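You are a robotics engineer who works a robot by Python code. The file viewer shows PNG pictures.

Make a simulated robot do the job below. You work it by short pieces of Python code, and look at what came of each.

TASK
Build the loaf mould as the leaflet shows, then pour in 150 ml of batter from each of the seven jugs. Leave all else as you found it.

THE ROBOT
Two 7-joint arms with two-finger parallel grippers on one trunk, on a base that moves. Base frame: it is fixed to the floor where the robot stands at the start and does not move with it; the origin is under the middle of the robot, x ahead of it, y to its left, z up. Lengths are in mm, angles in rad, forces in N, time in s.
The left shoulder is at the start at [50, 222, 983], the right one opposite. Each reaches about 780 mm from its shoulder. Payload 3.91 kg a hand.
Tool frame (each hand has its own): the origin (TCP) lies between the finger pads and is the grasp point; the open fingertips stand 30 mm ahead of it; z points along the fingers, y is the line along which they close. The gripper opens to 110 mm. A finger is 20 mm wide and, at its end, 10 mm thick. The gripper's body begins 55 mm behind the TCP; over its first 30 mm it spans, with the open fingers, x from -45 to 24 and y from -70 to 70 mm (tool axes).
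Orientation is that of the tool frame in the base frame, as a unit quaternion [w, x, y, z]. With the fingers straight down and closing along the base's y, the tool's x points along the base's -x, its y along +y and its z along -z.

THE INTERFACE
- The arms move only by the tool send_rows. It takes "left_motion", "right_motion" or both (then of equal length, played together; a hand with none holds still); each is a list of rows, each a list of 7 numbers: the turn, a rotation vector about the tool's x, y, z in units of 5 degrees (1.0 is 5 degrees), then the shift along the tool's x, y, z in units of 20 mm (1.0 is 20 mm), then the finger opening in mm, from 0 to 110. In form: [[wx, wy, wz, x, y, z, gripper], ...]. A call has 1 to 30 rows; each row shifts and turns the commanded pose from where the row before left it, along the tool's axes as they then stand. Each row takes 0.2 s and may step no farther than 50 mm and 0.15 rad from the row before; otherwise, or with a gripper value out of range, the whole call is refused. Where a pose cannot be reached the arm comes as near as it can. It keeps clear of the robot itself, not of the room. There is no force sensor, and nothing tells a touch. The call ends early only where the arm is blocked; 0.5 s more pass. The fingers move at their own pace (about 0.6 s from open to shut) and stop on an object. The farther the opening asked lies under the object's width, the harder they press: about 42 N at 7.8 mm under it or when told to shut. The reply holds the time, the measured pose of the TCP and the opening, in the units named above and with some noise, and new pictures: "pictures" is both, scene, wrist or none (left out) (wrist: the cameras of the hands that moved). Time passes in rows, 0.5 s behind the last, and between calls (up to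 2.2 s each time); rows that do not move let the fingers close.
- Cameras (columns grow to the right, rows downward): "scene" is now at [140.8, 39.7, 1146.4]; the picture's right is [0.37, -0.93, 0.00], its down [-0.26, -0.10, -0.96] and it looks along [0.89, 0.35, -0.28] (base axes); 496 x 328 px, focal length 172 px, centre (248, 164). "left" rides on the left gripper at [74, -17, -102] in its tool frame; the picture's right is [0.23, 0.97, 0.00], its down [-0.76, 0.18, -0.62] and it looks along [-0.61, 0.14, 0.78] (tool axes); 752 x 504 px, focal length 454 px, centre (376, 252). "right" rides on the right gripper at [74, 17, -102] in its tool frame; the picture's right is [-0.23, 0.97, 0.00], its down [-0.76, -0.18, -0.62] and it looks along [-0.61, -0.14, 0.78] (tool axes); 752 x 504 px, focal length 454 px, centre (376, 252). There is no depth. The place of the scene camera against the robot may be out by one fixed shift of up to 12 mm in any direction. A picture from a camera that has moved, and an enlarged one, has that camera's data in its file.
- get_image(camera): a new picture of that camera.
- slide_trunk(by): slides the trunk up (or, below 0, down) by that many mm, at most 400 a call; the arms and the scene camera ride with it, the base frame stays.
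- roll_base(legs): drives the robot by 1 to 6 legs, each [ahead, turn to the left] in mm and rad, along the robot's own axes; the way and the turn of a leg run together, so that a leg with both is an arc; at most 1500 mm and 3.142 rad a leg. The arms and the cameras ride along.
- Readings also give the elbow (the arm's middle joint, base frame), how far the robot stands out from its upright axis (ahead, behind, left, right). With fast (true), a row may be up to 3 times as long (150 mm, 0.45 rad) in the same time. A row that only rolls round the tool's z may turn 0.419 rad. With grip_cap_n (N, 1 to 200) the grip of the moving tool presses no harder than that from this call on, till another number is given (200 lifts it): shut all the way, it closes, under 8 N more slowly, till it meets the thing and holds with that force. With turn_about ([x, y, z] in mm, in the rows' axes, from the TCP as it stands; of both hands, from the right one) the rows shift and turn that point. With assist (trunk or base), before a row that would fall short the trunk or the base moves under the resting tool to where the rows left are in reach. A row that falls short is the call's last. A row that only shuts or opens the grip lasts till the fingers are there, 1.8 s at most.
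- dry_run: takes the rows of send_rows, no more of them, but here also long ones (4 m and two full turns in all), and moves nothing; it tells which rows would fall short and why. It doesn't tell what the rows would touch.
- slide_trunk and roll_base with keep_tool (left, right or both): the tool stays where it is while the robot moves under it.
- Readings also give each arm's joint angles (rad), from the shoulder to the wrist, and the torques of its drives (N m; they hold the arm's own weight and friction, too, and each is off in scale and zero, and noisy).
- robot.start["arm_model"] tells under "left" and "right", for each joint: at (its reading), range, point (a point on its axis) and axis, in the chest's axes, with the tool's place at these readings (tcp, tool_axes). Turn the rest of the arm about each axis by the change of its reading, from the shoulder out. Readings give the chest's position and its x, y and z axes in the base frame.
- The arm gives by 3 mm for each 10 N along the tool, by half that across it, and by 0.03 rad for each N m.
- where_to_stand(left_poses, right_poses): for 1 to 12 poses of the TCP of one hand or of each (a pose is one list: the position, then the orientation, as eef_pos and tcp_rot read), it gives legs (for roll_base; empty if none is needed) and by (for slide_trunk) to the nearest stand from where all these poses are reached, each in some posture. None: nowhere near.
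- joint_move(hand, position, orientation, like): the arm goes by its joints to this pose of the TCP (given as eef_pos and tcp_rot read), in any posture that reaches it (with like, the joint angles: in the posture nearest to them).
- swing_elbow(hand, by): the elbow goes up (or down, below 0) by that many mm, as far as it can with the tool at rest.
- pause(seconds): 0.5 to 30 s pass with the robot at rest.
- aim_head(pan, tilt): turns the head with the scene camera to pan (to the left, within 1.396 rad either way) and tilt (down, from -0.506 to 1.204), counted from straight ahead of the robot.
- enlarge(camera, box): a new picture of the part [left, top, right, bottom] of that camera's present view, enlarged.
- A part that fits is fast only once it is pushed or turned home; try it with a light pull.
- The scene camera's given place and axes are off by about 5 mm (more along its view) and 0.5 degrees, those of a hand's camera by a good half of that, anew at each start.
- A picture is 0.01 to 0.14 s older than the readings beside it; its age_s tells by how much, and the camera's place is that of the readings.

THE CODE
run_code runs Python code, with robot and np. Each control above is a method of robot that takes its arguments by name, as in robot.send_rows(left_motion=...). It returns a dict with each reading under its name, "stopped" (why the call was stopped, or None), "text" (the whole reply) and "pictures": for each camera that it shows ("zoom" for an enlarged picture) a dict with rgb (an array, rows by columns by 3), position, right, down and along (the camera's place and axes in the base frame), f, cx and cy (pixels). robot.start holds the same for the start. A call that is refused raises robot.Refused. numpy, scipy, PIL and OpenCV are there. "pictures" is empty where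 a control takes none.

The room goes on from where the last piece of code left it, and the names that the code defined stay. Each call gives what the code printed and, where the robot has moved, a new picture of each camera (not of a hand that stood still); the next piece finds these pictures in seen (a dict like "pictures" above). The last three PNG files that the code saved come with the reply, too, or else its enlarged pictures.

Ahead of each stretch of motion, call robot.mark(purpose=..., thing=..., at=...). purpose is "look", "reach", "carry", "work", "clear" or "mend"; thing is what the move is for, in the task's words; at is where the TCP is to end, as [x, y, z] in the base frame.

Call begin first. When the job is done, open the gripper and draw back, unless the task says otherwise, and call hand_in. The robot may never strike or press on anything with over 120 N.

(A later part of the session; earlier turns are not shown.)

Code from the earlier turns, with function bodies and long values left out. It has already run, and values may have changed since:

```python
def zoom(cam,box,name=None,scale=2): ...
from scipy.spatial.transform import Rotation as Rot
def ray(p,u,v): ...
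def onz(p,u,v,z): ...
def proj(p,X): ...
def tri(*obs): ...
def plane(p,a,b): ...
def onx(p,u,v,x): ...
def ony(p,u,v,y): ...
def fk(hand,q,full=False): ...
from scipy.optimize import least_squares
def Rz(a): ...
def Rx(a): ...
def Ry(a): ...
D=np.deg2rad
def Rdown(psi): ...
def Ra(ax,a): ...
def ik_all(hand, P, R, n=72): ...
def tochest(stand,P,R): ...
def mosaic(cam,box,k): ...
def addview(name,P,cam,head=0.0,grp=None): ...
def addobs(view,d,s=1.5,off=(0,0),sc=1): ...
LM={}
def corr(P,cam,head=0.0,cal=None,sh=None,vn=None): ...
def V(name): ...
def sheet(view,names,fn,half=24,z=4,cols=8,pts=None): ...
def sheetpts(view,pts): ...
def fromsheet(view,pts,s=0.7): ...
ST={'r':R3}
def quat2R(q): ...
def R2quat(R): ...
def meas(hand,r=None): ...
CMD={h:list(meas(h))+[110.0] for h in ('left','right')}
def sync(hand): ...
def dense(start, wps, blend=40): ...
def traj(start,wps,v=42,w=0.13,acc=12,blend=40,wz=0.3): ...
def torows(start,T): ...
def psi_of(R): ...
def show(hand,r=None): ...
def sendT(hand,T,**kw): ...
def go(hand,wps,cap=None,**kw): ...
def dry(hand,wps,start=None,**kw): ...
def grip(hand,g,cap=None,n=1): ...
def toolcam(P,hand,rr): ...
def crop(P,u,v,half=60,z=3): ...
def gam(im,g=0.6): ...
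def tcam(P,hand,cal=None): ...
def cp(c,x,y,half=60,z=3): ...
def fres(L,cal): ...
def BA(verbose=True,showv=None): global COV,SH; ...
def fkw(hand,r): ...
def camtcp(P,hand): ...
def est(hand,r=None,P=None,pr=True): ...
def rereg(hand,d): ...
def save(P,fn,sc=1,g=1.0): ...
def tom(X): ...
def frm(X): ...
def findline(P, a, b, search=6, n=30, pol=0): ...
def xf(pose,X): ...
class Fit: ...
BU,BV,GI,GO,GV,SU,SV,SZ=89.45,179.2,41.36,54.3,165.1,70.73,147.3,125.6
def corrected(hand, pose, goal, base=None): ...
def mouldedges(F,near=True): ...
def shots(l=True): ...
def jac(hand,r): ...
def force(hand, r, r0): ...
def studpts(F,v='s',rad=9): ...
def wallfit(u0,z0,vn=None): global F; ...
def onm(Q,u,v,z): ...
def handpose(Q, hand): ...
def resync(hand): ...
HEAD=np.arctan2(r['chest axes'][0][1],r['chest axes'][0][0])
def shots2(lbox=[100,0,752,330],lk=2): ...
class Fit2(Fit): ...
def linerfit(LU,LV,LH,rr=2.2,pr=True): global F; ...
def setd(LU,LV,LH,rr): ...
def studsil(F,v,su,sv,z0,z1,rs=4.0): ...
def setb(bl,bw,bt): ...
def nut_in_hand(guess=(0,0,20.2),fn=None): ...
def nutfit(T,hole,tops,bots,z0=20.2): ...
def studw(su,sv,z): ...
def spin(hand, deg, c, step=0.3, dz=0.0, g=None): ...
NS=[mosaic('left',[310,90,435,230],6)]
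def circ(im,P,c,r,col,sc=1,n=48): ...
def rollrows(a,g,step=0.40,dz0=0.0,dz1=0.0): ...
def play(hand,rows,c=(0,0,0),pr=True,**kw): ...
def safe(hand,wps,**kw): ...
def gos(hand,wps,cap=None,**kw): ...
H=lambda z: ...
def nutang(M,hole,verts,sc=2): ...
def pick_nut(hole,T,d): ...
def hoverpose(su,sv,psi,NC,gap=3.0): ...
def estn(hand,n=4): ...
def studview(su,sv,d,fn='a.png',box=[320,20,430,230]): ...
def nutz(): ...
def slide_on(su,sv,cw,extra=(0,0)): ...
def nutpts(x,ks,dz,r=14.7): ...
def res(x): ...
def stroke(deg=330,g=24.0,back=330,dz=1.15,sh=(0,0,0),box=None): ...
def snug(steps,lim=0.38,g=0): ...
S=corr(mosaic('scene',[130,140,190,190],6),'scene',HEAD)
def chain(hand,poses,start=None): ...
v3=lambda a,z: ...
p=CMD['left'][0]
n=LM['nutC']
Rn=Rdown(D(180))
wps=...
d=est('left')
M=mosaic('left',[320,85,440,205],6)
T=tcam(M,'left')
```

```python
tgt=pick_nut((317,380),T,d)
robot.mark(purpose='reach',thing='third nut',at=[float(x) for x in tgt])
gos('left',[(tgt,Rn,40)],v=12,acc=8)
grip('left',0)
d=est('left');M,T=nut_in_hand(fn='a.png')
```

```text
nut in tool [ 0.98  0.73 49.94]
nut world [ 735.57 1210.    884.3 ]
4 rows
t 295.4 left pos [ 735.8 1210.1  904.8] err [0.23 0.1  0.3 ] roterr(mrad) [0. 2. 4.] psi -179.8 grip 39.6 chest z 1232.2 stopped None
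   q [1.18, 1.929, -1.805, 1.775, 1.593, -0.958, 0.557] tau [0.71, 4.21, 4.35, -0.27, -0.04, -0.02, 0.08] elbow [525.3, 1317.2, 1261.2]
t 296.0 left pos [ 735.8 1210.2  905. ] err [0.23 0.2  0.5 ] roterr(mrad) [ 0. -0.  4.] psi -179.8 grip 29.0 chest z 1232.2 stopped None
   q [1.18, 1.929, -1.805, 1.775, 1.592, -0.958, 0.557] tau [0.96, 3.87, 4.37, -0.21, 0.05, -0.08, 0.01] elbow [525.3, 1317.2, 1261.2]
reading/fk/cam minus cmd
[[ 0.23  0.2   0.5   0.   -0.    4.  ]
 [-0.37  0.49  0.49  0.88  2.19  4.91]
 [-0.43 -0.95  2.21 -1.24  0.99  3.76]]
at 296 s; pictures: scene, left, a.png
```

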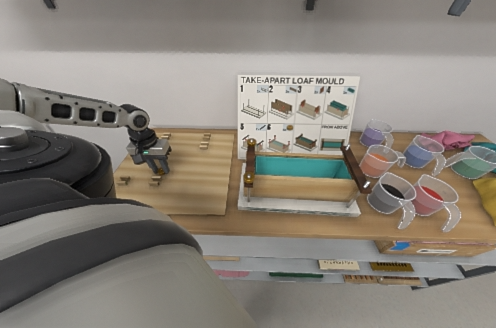

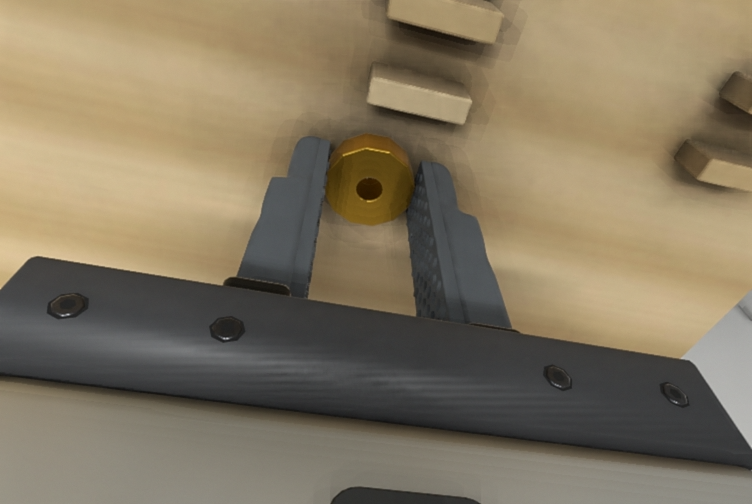

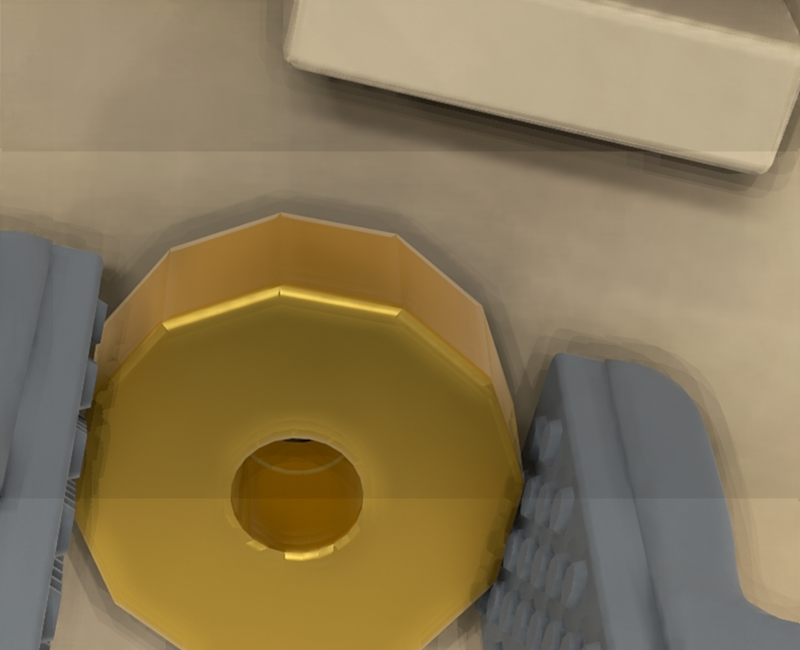

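```python
NC=onz(T,297,495,20.9);print(NC)
ph,Rh=hoverpose(1,-1,274,NC);p=CMD['left'][0]
wps=[(p+[0,-5,60],None,0,None,40),(np.array([735,1080,1075]),Rdown(D(200)),0,None,80),(ph+[0,0,26],Rh,0,None,20),(ph,Rh,0,12)]
robot.mark(purpose='carry',thing='third nut',at=[float(x) for x in ph])
gos('left',wps,v=46)
d=est('left');rfree=ST['r'];d0=d.copy()
W,cw=studview(1,-1,d)
```

```text
[ 0.41 -0.3  20.9 ]
21 rows
t 300.6 left pos [ 742.3  596.4 1051.6] err [ 0.83 -0.5   0.23] roterr(mrad) [-0.1   2.83  2.34] psi -85.9 grip 29.0 chest z 1229.6 stopped None
   q [1.515, 0.099, -1.3, 0.604, 1.325, -1.674, 2.855] tau [17.22, -0.19, 2.84, 1.65, -0.06, 0.0, 0.06] elbow [624.4, 860.7, 1218.4]
reading/fk/cam minus cmd
[[ 0.83 -0.5   0.23 -0.1   2.83  2.34]
 [-0.07 -0.29  1.65 -1.5   4.78 -0.18]
 [ 0.55  1.37  3.03  0.37  3.48  0.14]]
stud minus collar (by readings) [-0.3  -0.18] collar z 130.23626778488153
at 301 s; pictures: scene, left, a.png
```

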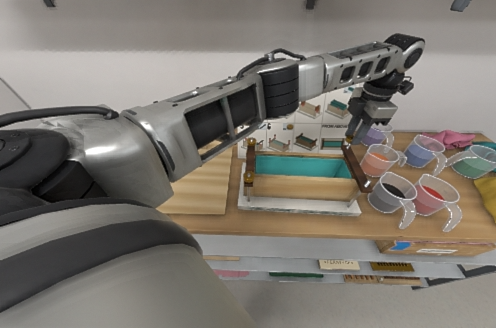

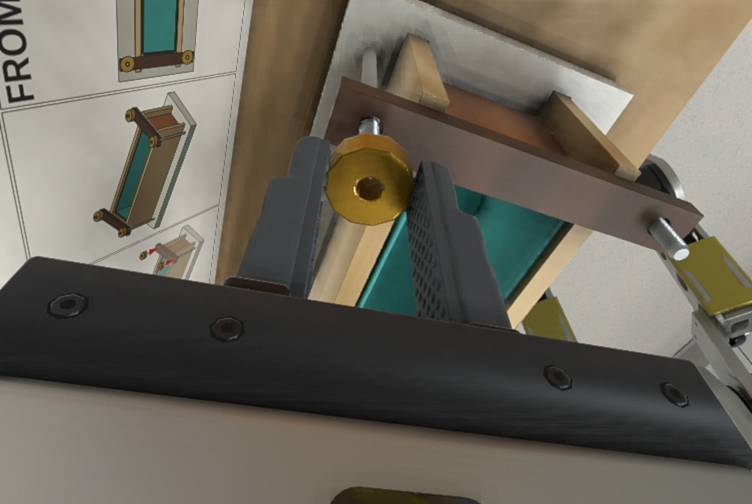

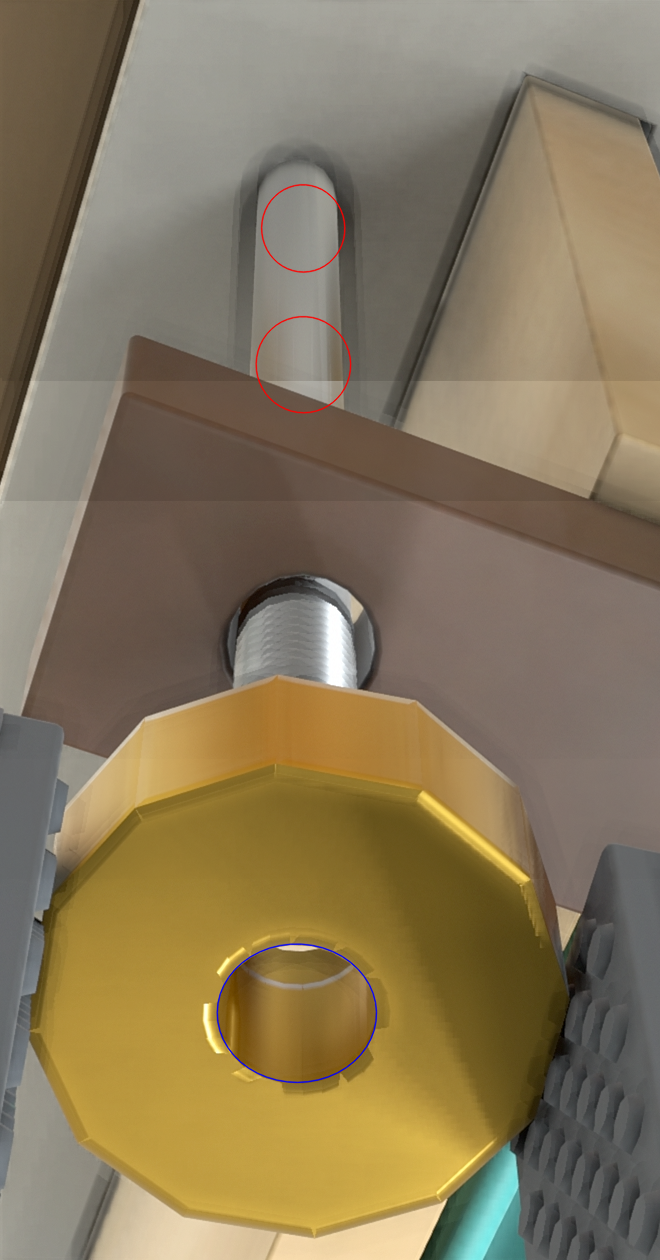

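```python
M2=mosaic('left',[600,70,720,280],5);save(M2,'a.png',1,0.8)
W2=dict(W);k=5/6;W2['f']=M2['f'];W2['cx']=M2['cx'];W2['cy']=M2['cy']
print(proj(W2,studw(-1,-1,SZ)),proj(W2,frm([-BU,-BV,0])))
```

```text
[405.94 949.3 ] [168.85 148.37]
at 301 s; pictures: a.png
```

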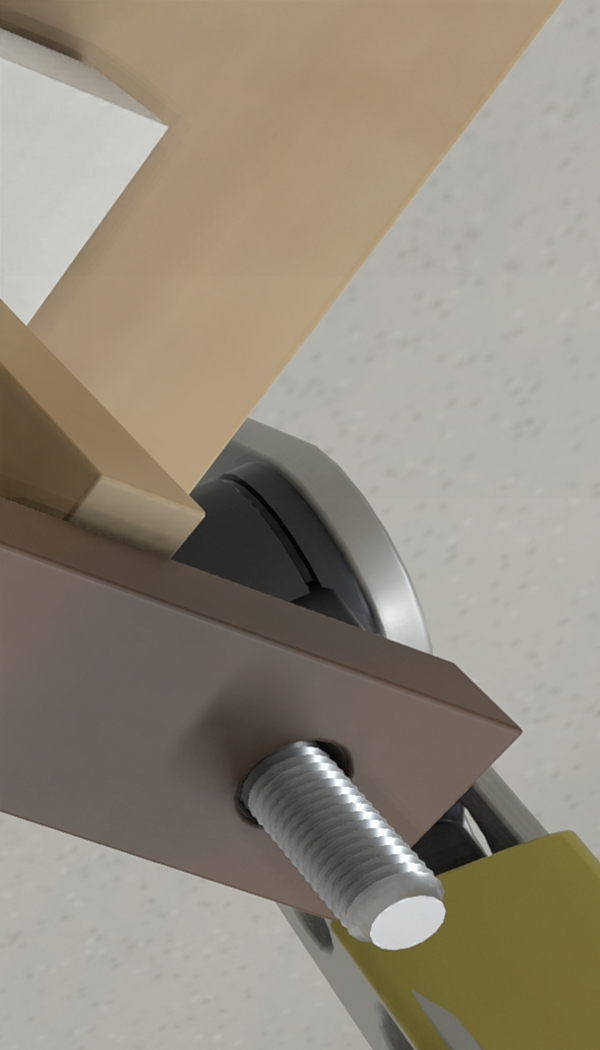

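```python
def posefix(obs,cw,sil=[]):
    # obs: (cam,X,(u,v),sigma); hand moved by t and turned by w about the collar
    def cam(Wc,x):
        Rr=Rot.from_rotvec(x[3:]/1000).as_matrix();Q=dict(Wc);Q['position']=cw+x[:3]+Rr@(Wc['position']-cw)
        for k in('right','down','along'): Q[k]=Rr@Wc[k]
        return Q
    def res(x):
        r=[(proj(cam(Wc,x),X)-uv)/s for Wc,X,uv,s in obs]
        for Wc,X,(u,v) in sil:
            q=proj(cam(Wc,x),X+np.array([[0,0,-20],[0,0,20.]]));t=(v-q[0,1])/(q[1,1]-q[0,1]);r.append([(q[0,0]+t*(q[1,0]-q[0,0])-u)/1.5])
        return np.concatenate(r+[x[:3]/[3,3,1.2],x[3:]/2.5])
    f=least_squares(res,np.zeros(6));C=np.linalg.inv(f.jac.T@f.jac);print('hand off by',f.x,'sd',np.sqrt(np.diag(C)),'res',f.fun[:-6]);return f.x
x=posefix([(W,studw(1,-1,0),(298,201),2.5),(W2,studw(-1,-1,SZ),(408,922),2.5),(W2,frm([-BU,-BV,0]),(168,125),4)],cw,[(W,studw(1,-1,108),(295.5,670))])
print('stud minus collar',(studw(1,-1,0)-cw-x[:3])[:2])
```

```text
hand off by [-1.14  2.07  0.7   0.05  0.23 -0.67] sd [0.15 0.3  0.34 1.95 1.67 1.68] res [-0.3  -0.11 -0.03  0.05  0.3   0.36  0.08]
stud minus collar [ 0.84 -2.25]
at 301 s; pictures: none, as the robot has not moved
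```

```python
p,R,g=CMD['left'];XO=x[:3].copy()
tgt=p+[0.84,-2.25,-3.8]
robot.mark(purpose='carry',thing='third nut',at=[float(v) for v in tgt])
gos('left',[(tgt,R,0)],v=3,acc=4)
d=est('left');d0=d.copy();rfree=ST['r'];W,cw=studview(1,-1,d+np.concatenate([XO,[0,0,0]]))
M2=mosaic('left',[600,70,720,280],5);save(M2,'b.png',1,0.8)
W2=dict(W);W2['f']=M2['f'];W2['cx']=M2['cx'];W2['cy']=M2['cy']
print(proj(W,studw(1,-1,0)),proj(W2,studw(-1,-1,SZ)),proj(W2,frm([-BU,-BV,0])))
```

```text
2 rows
t 301.2 left pos [ 743.3  594.3 1049.3] err [ 0.99 -0.35  1.73] roterr(mrad) [-0.2   5.65  2.34] psi -85.9 grip 29.0 chest z 1229.6 stopped None
   q [1.513, 0.082, -1.302, 0.571, 1.321, -1.665, 2.841] tau [17.97, -0.64, 2.48, 1.51, -0.03, 0.01, 0.02] elbow [617.5, 855.1, 1218.7]
reading/fk/cam minus cmd
[[ 0.99 -0.35  1.73 -0.2   5.65  2.34]
 [-0.27 -0.1   1.7   0.29  4.55  0.97]
 [-0.93  1.04  3.37  0.69  4.18  0.98]]
stud minus collar (by readings) [ 0.55 -0.03] collar z 127.76459058708042
[292.6  233.28] [410.21 966.46] [169.8 154.2]
at 301 s; pictures: scene, left, a.png, b.png
```

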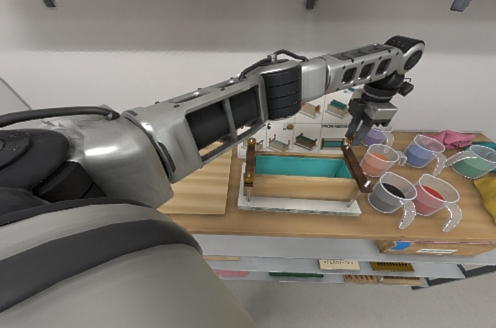

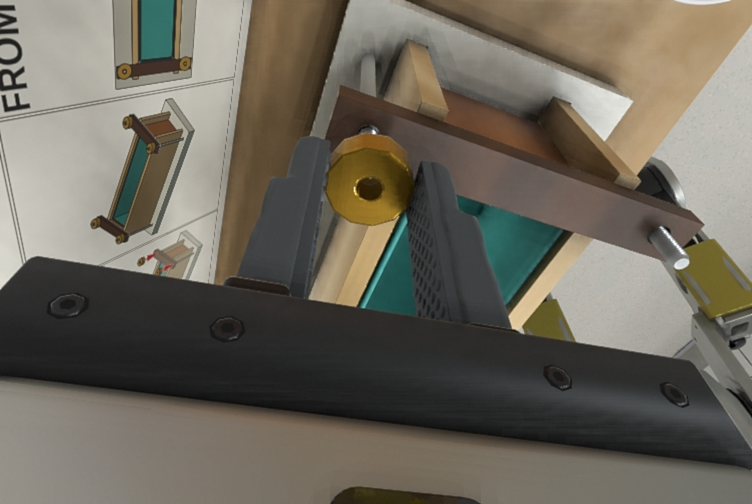

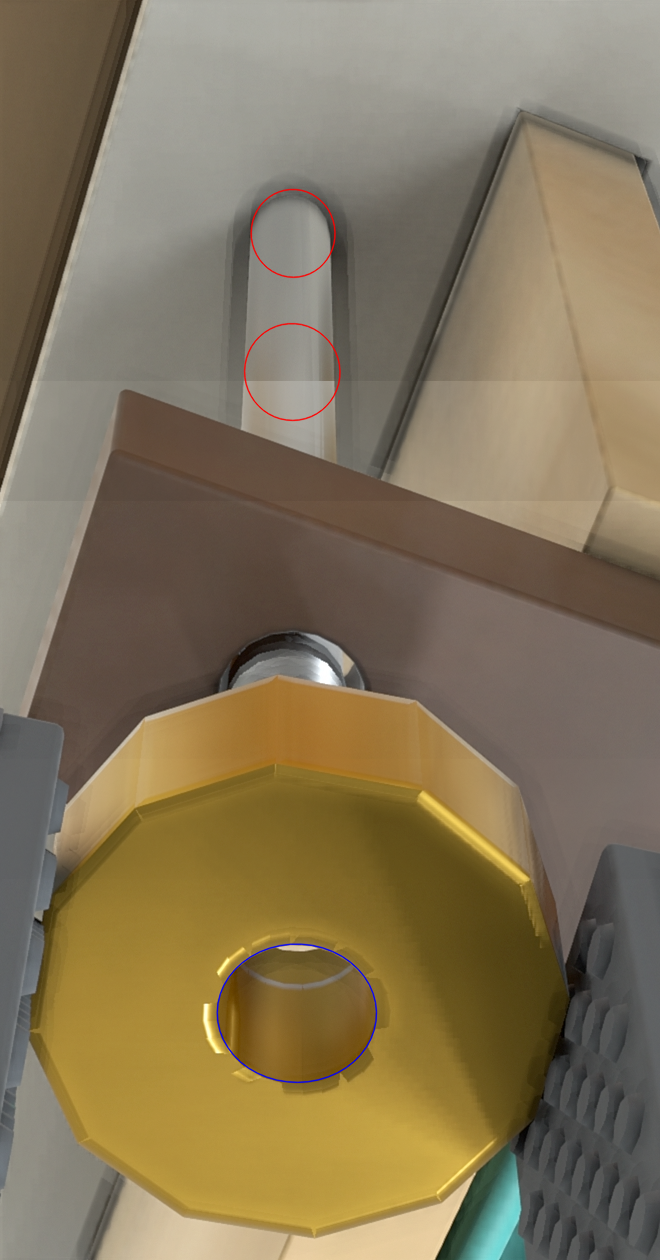

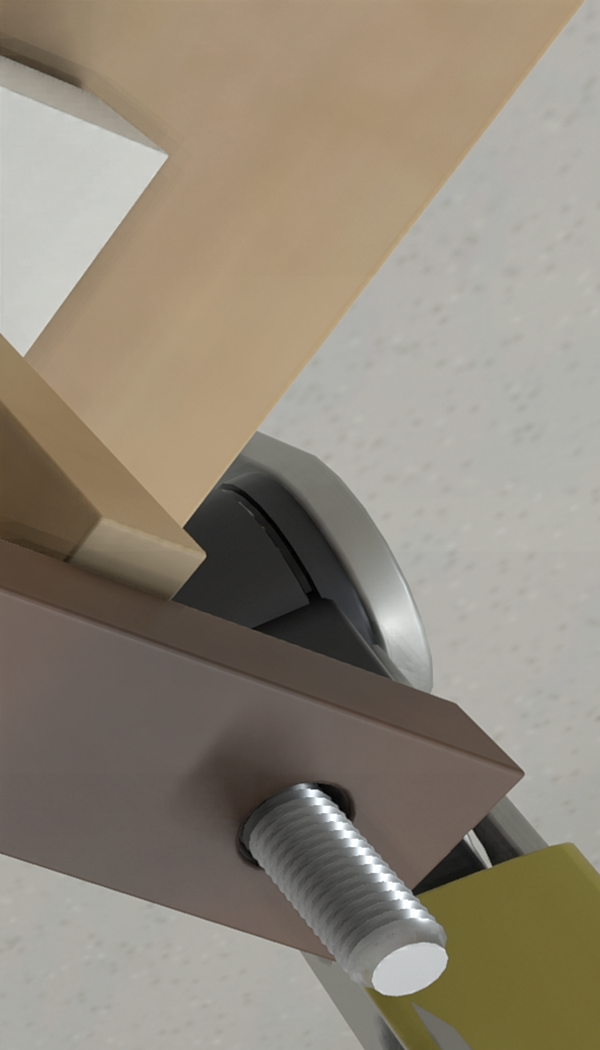

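```python
p,R,g=CMD['left']
e=np.array([0.7,0.2,0]);tgt=p+e+[0,0,-11]
robot.mark(purpose='work',thing='third nut on far-right stud',at=[float(v) for v in tgt])
gos('left',[(p+e+[0,0,-1.5],R,0,3,0.5),(tgt,R,0,3.5)],v=4,acc=4)
nutz();d=est('left');W,cw=studview(1,-1,d+np.concatenate([XO,[0,0,0]]))
```

```text
4 rows
t 302.3 left pos [ 743.4  594.6 1037.5] err [ 0.39 -0.25  0.93] roterr(mrad) [-0.2   5.65  2.34] psi -85.9 grip 29.0 chest z 1229.6 stopped None
   q [1.494, 0.08, -1.302, 0.564, 1.312, -1.646, 2.834] tau [17.19, -0.47, 2.34, 1.4, -0.1, -0.18, 0.03] elbow [617.8, 854.1, 1211.9]
collar bottom 115.7 (bar top 104.8) give [ 0.31 -0.04 -0.33 -0.19  0.73 -0.59]
F [-0.67  1.31 -1.02] M [-0.05, -0.11, 0.01]
reading/fk/cam minus cmd
[[ 0.39 -0.25  0.93 -0.2   5.65  2.34]
 [-0.07 -0.22  1.47 -0.16  4.73 -0.46]
 [ 0.4   0.94  3.4   0.57  6.19  0.63]]
stud minus collar (by readings) [-0.43 -0.18] collar z 116.4351043920268
at 302 s; pictures: scene, left, a.png
```

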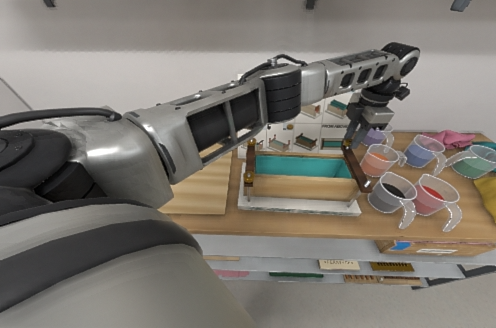

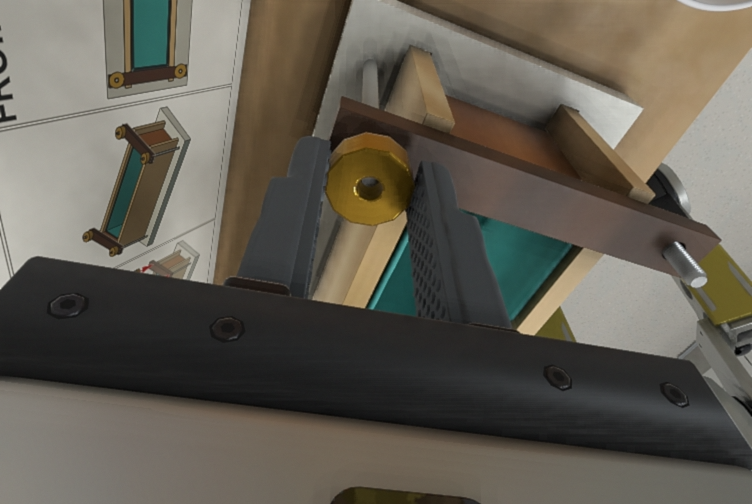

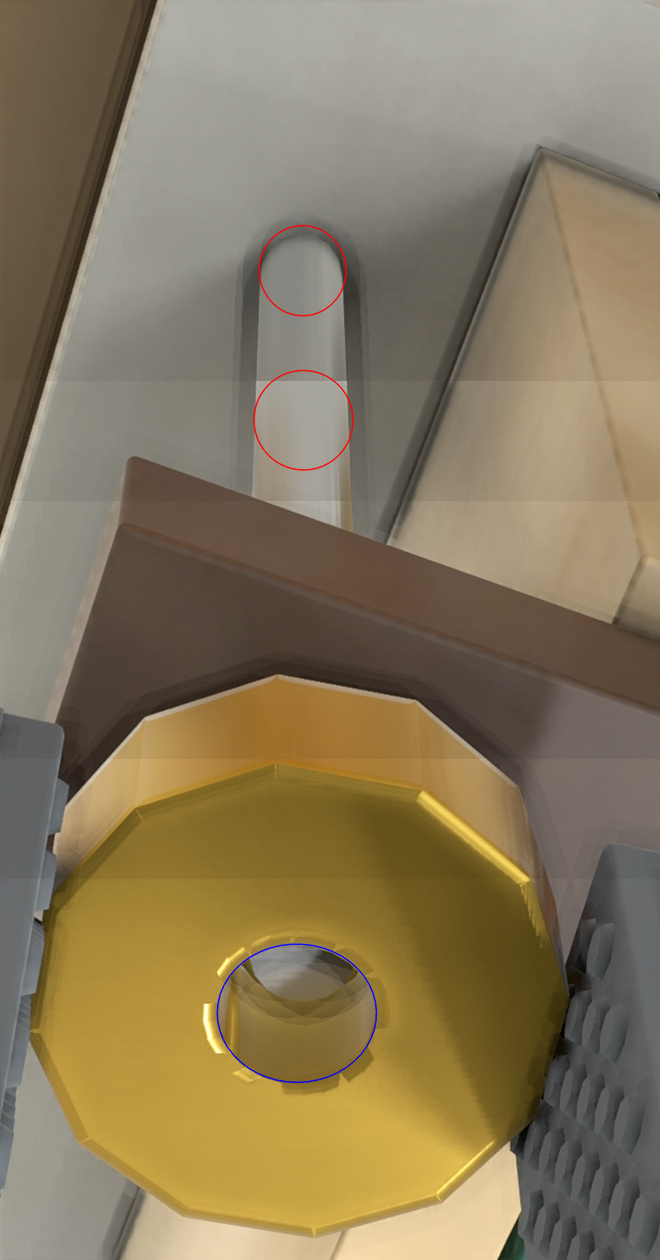

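```python
p,R,g=CMD['left']
tgt=p+[-0.2,0.2,-10.2]
robot.mark(purpose='work',thing='third nut on far-right stud',at=[float(v) for v in tgt])
gos('left',[(tgt,R,0,4)],v=4,acc=4)
nutz();NS.append(mosaic('left',[310,90,435,230],6));save(NS[-1],'a.png',0.75,0.8)
print(robot.dry_run(left_motion=[[0,0,33,0,0,0,0]]*2)['text'])
```

```text
3 rows
t 303.3 left pos [ 742.6  594.  1030.4] err [-0.21 -1.05  4.03] roterr(mrad) [-5.85  5.46 -0.48] psi -86.0 grip 29.0 chest z 1229.7 stopped None
   q [1.478, 0.089, -1.3, 0.578, 1.307, -1.63, 2.84] tau [13.18, 0.9, 1.39, 0.9, -0.11, -1.04, 0.07] elbow [621.9, 857.2, 1209.0]
collar bottom 107.9 (bar top 104.8) give [ 0.29 -0.66  2.07 -6.25 -0.39 -0.98]
F [-5.87 11.48 -6.37] M [-1.2, -0.77, 0.06]
every row is in reach
at 303 s; pictures: scene, left, a.png
```

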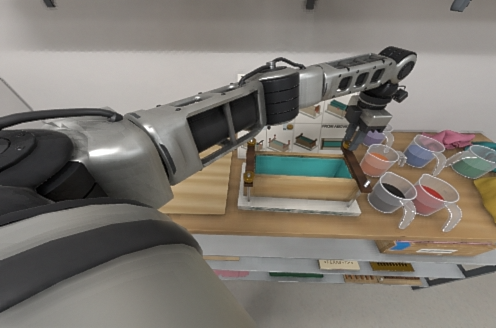

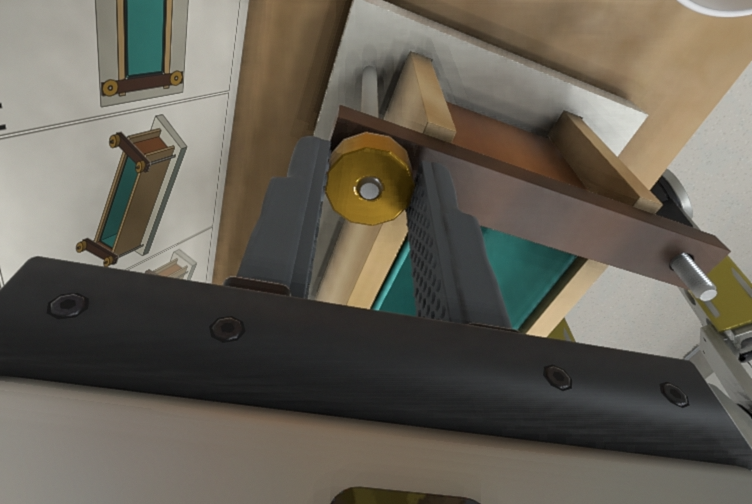

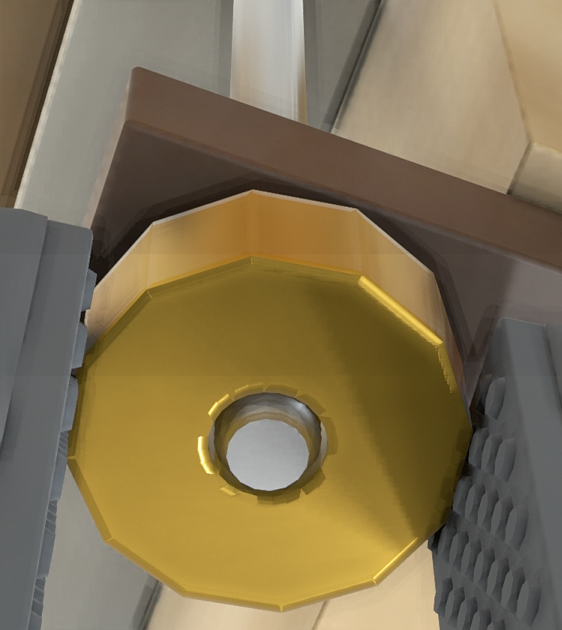

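```python
NT=[0.45,-0.25,0]
robot.mark(purpose='work',thing='third nut on far-right stud',at=[742.8,594.5,1027])
play('left',rollrows(D(330),0,dz0=0.0,dz1=-0.9),NT);nutz()
NS.append(mosaic('left',[310,90,435,230],6));save(NS[-1],'c.png',0.75,0.8)
stroke(box=[320,125,392,205])
```

```text
t 306.8 left pos [ 744.5  594.1 1030.8] err [ 1.87 -0.75  3.53] roterr(mrad) [-6.35 -3.42 -0.88] psi -56.1 grip 29.0 chest z 1232.4 stopped None
   q [1.503, 0.096, -1.412, 0.585, 1.403, -1.59, -2.908] tau [14.87, 0.66, 2.16, 0.84, -0.08, -0.56, -0.03] elbow [621.2, 857.8, 1212.5]
collar bottom 108.0 (bar top 104.8) give [ 1.02 -0.22  1.24 -5.86 -9.44 -1.78]
F [-0.16  4.04 -4.14] M [-0.25, 0.15, -0.05]
t 315.0 left pos [ 742.6  595.7 1027.5] err [-0.03  0.85  1.38] roterr(mrad) [-2.59  3.64 -0.88] psi -56.1 grip 27.2 chest z 1235.8 stopped None
   q [1.503, 0.094, -1.438, 0.572, 1.435, -1.58, -2.915] tau [17.98, 0.47, 2.6, 0.33, -0.39, 0.08, -0.02] elbow [623.0, 858.4, 1215.8]
collar bottom 105.9 (bar top 104.8) give [ 0.37  0.59  0.25 -4.23  0.13 -0.87]
F [ 7.24 -5.85 -0.44] M [1.16, 1.03, -0.05]
at 315 s; pictures: scene, left, c.png, a.png, b.png
```

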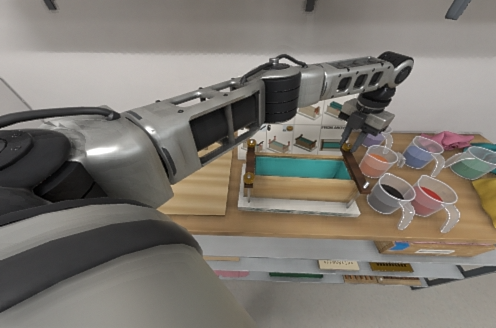

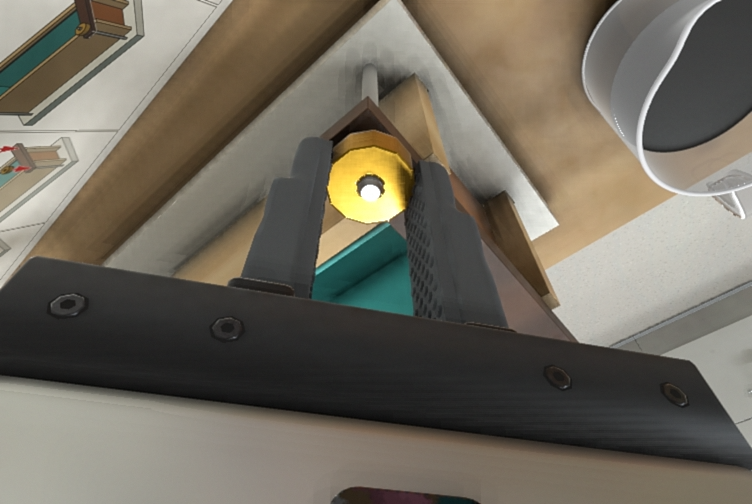

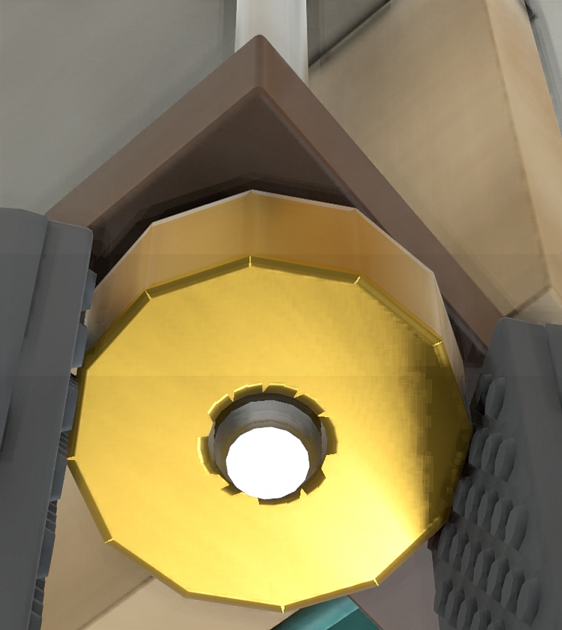

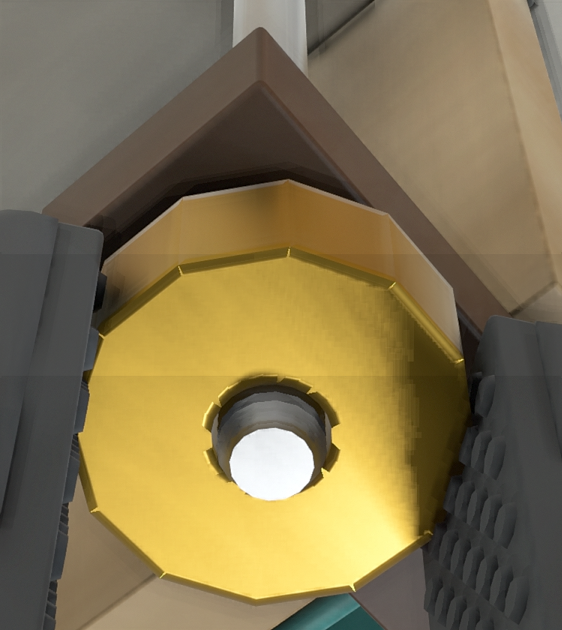

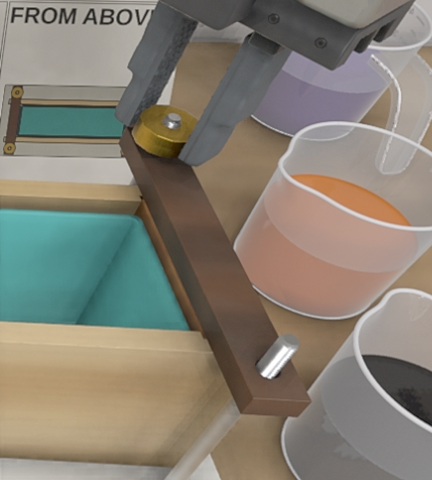

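```python
JV={}
def keep(name,cam,box,k):
    P=corr(mosaic(cam,box,k),cam,HEAD);JV[name]=P;return P
keep('l1','left',[560,0,752,230],4)
robot.mark(purpose='work',thing='third nut on far-right stud',at=[742.8,594.5,1026])
stroke(deg=320,box=[320,125,392,205])
```

```text
t 323.3 left pos [ 743.5  594.6 1025.9] err [ 0.9  -0.17  0.9 ] roterr(mrad) [-10.77   0.23   1.73] psi -45.9 grip 27.4 chest z 1234.2 stopped None
   q [1.494, 0.096, -1.415, 0.583, 1.408, -1.581, -2.735] tau [15.65, 0.05, 2.58, 1.31, 0.17, -0.85, -0.03] elbow [623.3, 857.3, 1216.5]
collar bottom 103.8 (bar top 104.8) give [ 0.72  0.02 -0.7  -8.57 -4.29 -0.8 ]
F [-2.23  5.04 -1.94] M [-0.26, 0.11, -0.05]
at 323 s; pictures: scene, left, a.png, b.png
```

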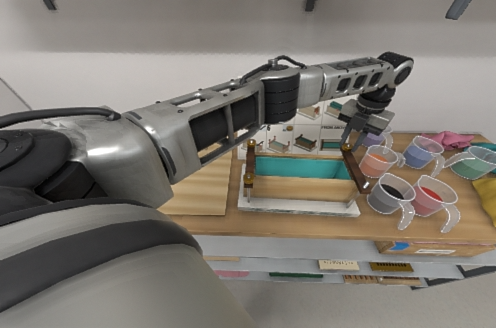

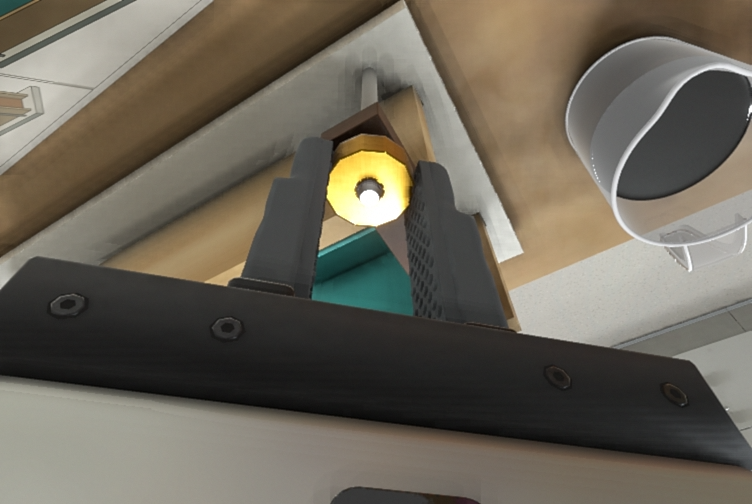

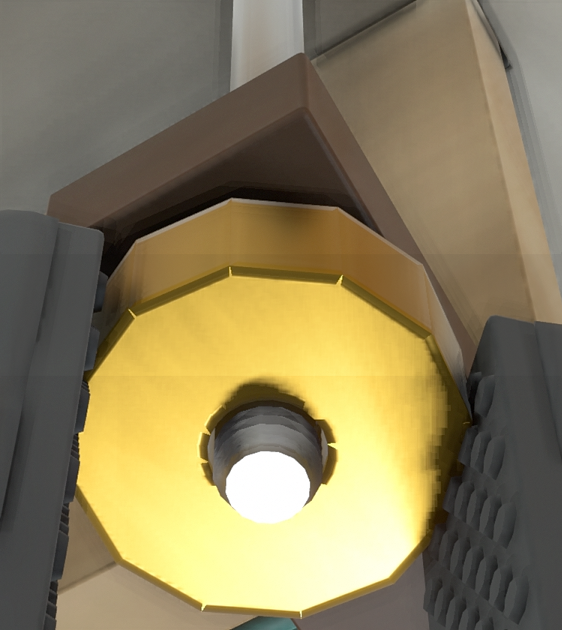

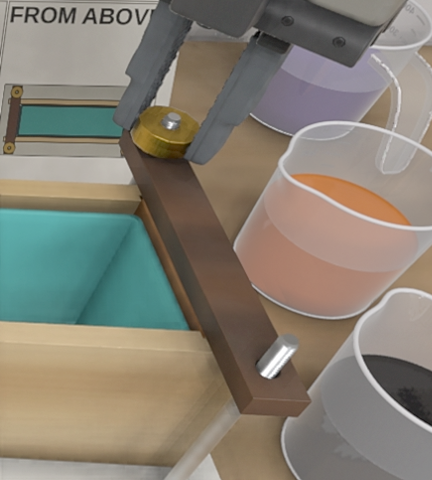

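```python
keep('l2','left',[550,20,752,290],4)
p=CMD['left'][0];n=LM['nutA'];s=studw(-1,-1,0)
for ps in (240,250,260,270):
    poses=[(p+[0,0,35],Rdown(D(-40))),(v3((p+n)/2,1065),Rdown(D(60))),(v3(n,1000),Rdown(D(150))),(v3(n,904),Rdown(D(150))),(v3(n,1070),Rdown(D(160))),(v3((n+s)/2,1075),Rdown(D(210))),(v3(s,1070),Rdown(D(ps))),(v3(s,1027),Rdown(D(ps))),(v3(s,1027),Rdown(D(ps-110))),(v3(s,1027),Rdown(D(ps-220))),(v3(s,1027),Rdown(D(ps-330)))]
    print(ps,chain('left',poses))
S=corr(mosaic('scene',[125,128,185,168],6),'scene',HEAD);save(S,'b.png',2,0.8)
```

```text
240 every row is in reach
250 every row is in reach
260 every row is in reach
270 left hand would fall short: row 7, 8 (row 7: the arm would meet the other arm; short by 22.0 mm and 0.07 rad; another posture of the arm reaches the last pose; with assist the robot looks for a place from which the rows are in reach)
at 323 s; pictures: scene, b.png
```

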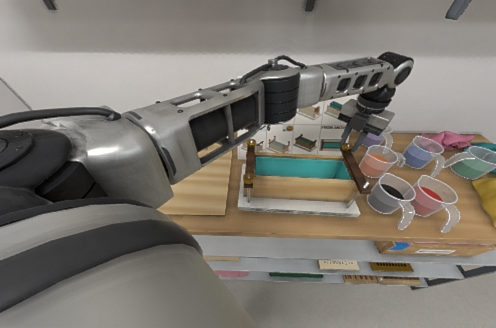

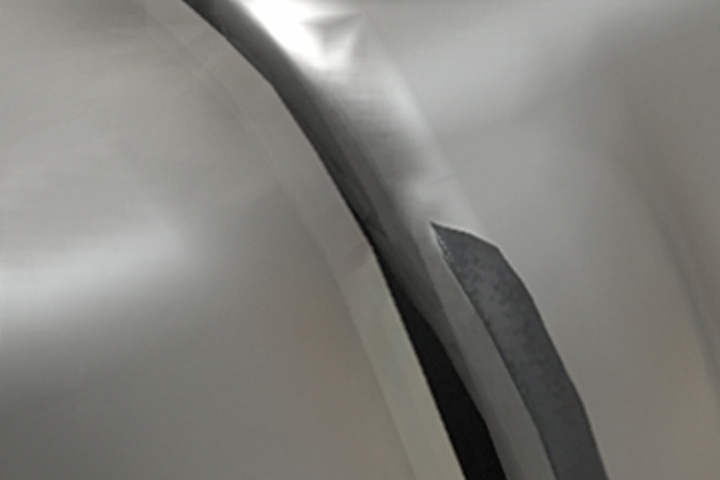

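```python
robot.mark(purpose='clear',thing='third nut',at=[743,595,1060])
grip('left',44)
p=CMD['left'][0];Rn=Rdown(D(150))
robot.mark(purpose='reach',thing='fourth nut',at=[833.8,1342.9,904.5])
wps=[(p+[0,0,34],None,44,None,14),(v3(p*0.45+n*0.55,1065),Rdown(D(55)),44),(v3(n,1000),Rdown(D(140)),44,None,40),(v3(n,938),Rn,44)]
gos('left',wps,w=0.145,v=46)
d=est('left')
M=mosaic('left',[320,85,440,205],6);T=tcam(M,'left');save(M,'a.png',1,0.8)
S=mosaic('scene',[228,115,392,225],6);save(S,'b.png',1,0.8)
```

```text
t 323.9 left pos [ 742.2  595.4 1026.5] err [-0.4   0.63  1.5 ] roterr(mrad) [ 1.84 -0.78 -4.57] psi -46.3 grip 44.1 chest z 1234.2 stopped None
   q [1.494, 0.091, -1.419, 0.574, 1.408, -1.587, -2.742] tau [17.68, -0.16, 2.58, 0.96, 0.02, -0.07, 0.07] elbow [620.8, 855.9, 1214.9]
28 rows
t 330.1 left pos [ 832.3 1343.8  938.9] err [-1.46  0.93  0.9 ] roterr(mrad) [0.   0.   1.62] psi 150.1 grip 44.1 chest z 1231.6 stopped None
   q [1.269, 1.742, -1.813, 0.97, 1.943, -1.164, -0.648] tau [1.3, 4.23, 3.81, -1.63, -0.07, -0.04, 0.06] elbow [569.3, 1292.8, 1234.0]
reading/fk/cam minus cmd
[[-1.46  0.93  0.9   0.    0.    1.62]
 [-0.52  0.24  1.51 -2.   -1.16  2.28]
 [-2.64  0.71  2.43 -2.49 -2.33  0.15]]
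at 330 s; pictures: scene, left, a.png, b.png
```

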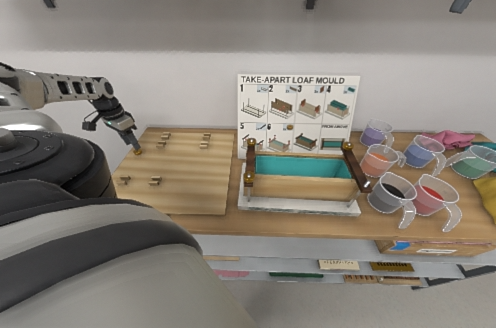

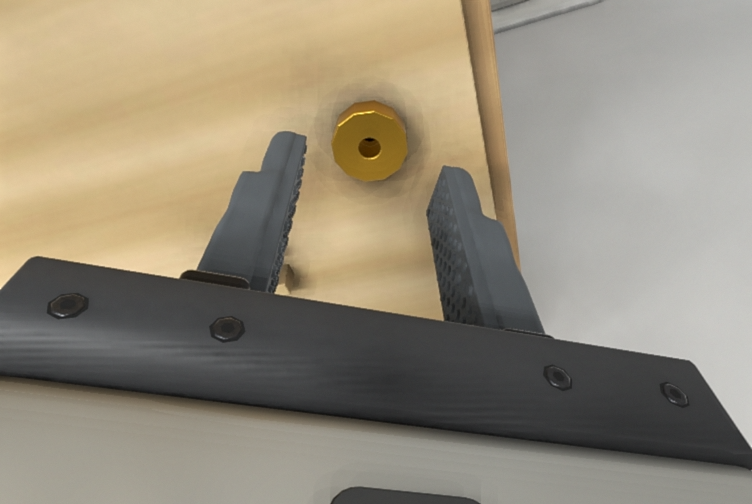

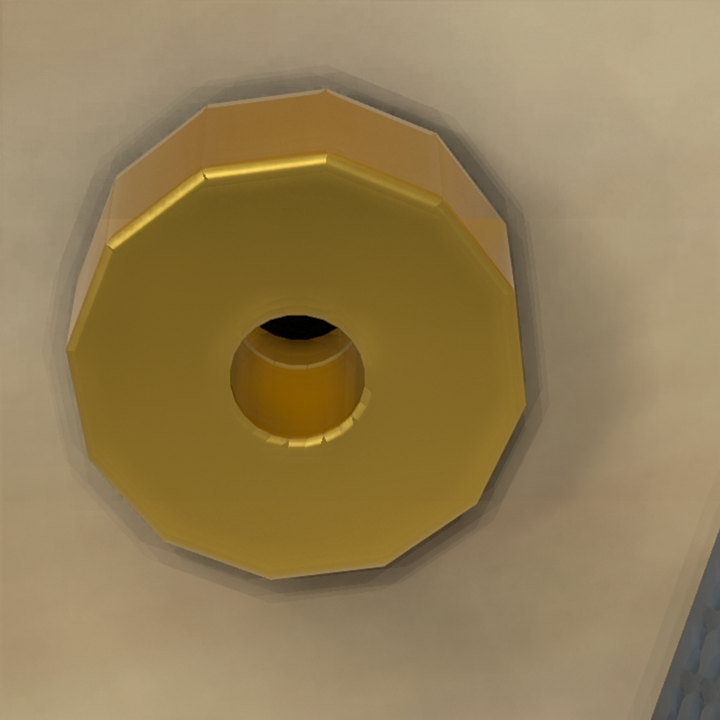

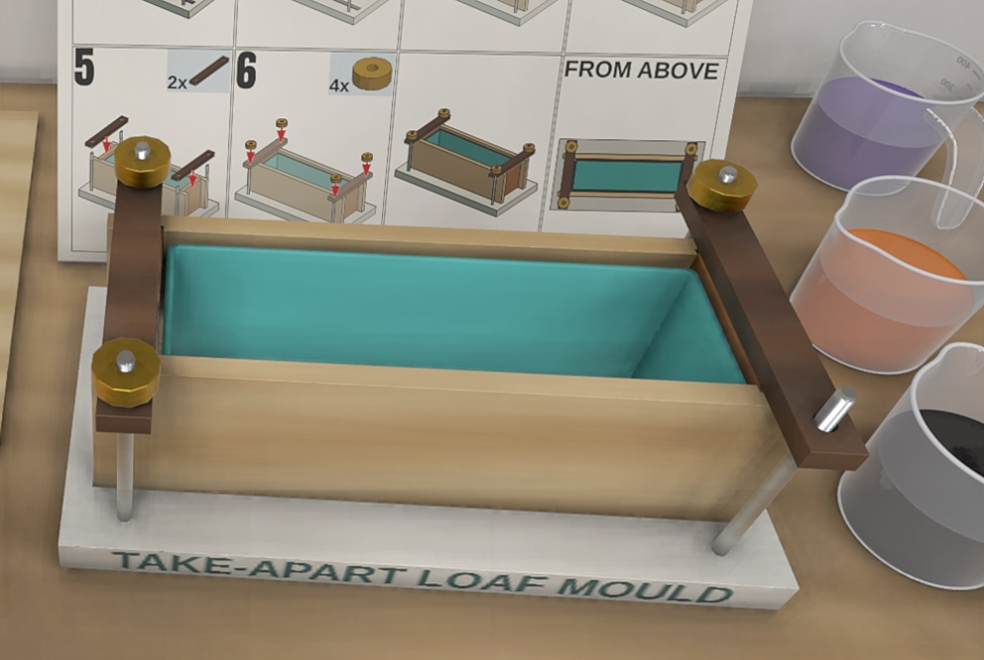

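```python
zt=CMD['left'][0][2]+d[2]-884.3
x=nutfit(T,np.array([297,378]),np.array([(107,245),(204,173),(327,156),(441,201),(514,291),(524,403),(477,503),(386,565),(272,577),(164,539),(90,455),(68,350)]),np.array([(116,176),(207,106),(325,90),(436,133)]),zt)
da=(np.rad2deg(x[3])-15+15)%30-15;print('turn about tool z by',da)
Rn2=Rn@Rot.from_rotvec([0,0,D(da)]).as_matrix()
tgt=pick_nut((297,378),T,d)
robot.mark(purpose='reach',thing='fourth nut',at=[float(v) for v in tgt])
gos('left',[(tgt+[0,0,12],Rn2,42,None,6),(tgt,Rn2,40)],v=12,acc=8)
grip('left',0)
d=est('left');M,T=nut_in_hand(fn='a.png')
```

```text
nut top centre [-1.35 -0.   54.55] vertex deg -5.9 rms 0.9
turn about tool z by 9.118123853134538
nut in tool [-1.69  0.03 55.31]
nut world [ 833.76 1342.6   884.3 ]
4 rows
t 331.6 left pos [ 834.5 1342.6  903.9] err [ 0.74  0.   -0.6 ] roterr(mrad) [-2.55 -1.21  1.94] psi 141.0 grip 40.2 chest z 1231.6 stopped None
   q [1.237, 1.663, -1.95, 0.897, 2.093, -1.058, -0.866] tau [2.05, 4.59, 2.71, -2.43, 0.11, -0.03, 0.0] elbow [586.3, 1281.1, 1229.9]
t 332.2 left pos [ 834.5 1342.6  903.7] err [ 0.74  0.   -0.8 ] roterr(mrad) [-2.55 -1.21  1.94] psi 141.0 grip 26.6 chest z 1231.6 stopped None
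   q [1.237, 1.663, -1.95, 0.897, 2.093, -1.056, -0.866] tau [2.15, 4.18, 3.0, -2.57, 0.01, -0.09, 0.04] elbow [586.3, 1281.1, 1229.9]
reading/fk/cam minus cmd
[[ 0.74  0.   -0.8  -2.55 -1.21  1.94]
 [ 1.5  -1.21  0.25 -3.65 -1.77  0.33]
 [-0.68 -0.94  1.53 -4.08 -1.47 -0.39]]
at 332 s; pictures: scene, left, a.png
```

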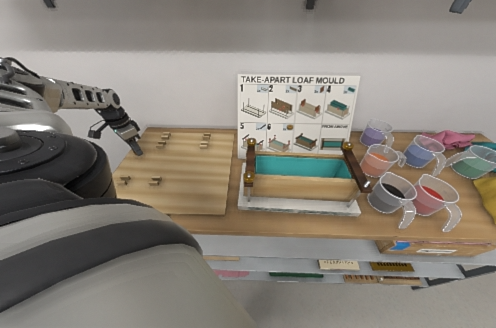

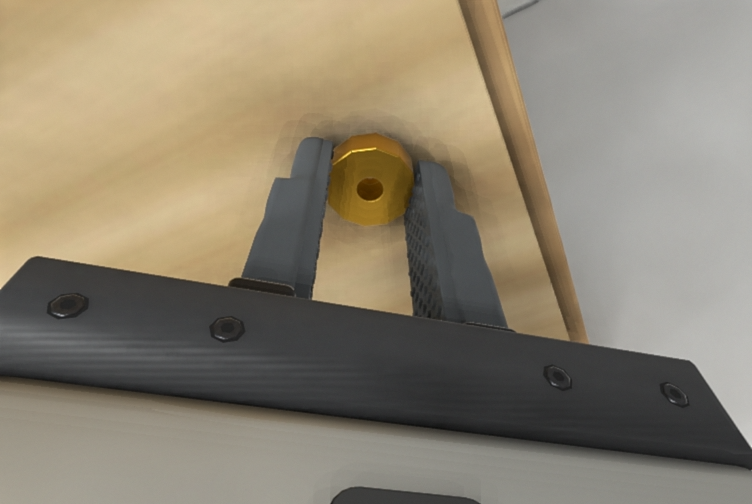

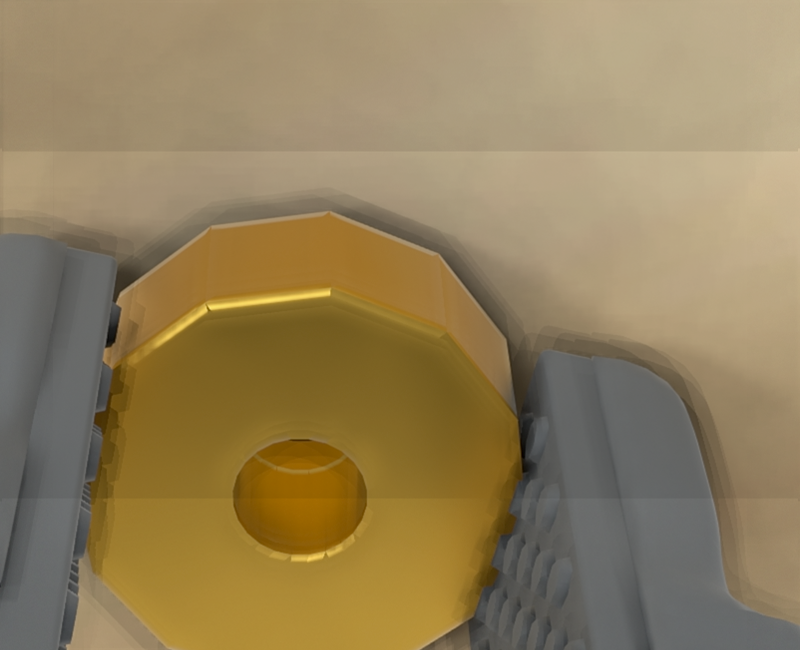

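```python
NC=onz(T,300,496,20.2);print(NC)
ph,Rh=hoverpose(-1,-1,250,NC,gap=2.5);ph=ph+[0.8,-1.5,0];p=CMD['left'][0]
wps=[(p+[-3,-8,60],None,0,None,40),(np.array([760,1110,1064]),Rdown(D(175)),0,None,80),(ph+[0,0,14],Rh,0,None,12),(ph,Rh,0,10)]
robot.mark(purpose='carry',thing='fourth nut',at=[float(x) for x in ph])
gos('left',wps,v=46)
d=est('left');rfree=ST['r'];d0=d.copy()
W,cw=studview(-1,-1,d)
M2=mosaic('left',[0,0,330,280],3);save(M2,'b.png',1,0.8)
W2=dict(W);W2['f']=M2['f'];W2['cx']=M2['cx'];W2['cy']=M2['cy']
print(proj(W,studw(-1,-1,0)),proj(W2,studw(1,-1,SZ)),proj(W2,frm([BU,-BV,0])))
```

```text
[ 0.79 -0.19 20.2 ]
23 rows
t 337.3 left pos [ 604.6  602.8 1049.6] err [ 3.2   0.2  -0.57] roterr(mrad) [-0.66  4.42  0.87] psi -110.0 grip 26.6 chest z 1233.2 stopped None
   q [1.477, 0.215, -1.401, 1.276, 1.442, -1.686, 2.997] tau [15.01, -0.22, 5.26, 1.16, 0.02, -0.05, 0.01] elbow [643.7, 889.0, 1208.5]
reading/fk/cam minus cmd
[[ 3.2   0.2  -0.57 -0.66  4.42  0.87]
 [ 2.22 -0.9  -0.51  0.12  3.16 -0.27]
 [ 1.78  0.88  0.97  2.22  2.91 -0.47]]
stud minus collar (by readings) [-3.07  1.42] collar z 128.06231655487477
[335.18 246.35] [-13.18 571.83] [231.3   67.15]
at 337 s; pictures: scene, left, a.png, b.png
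```

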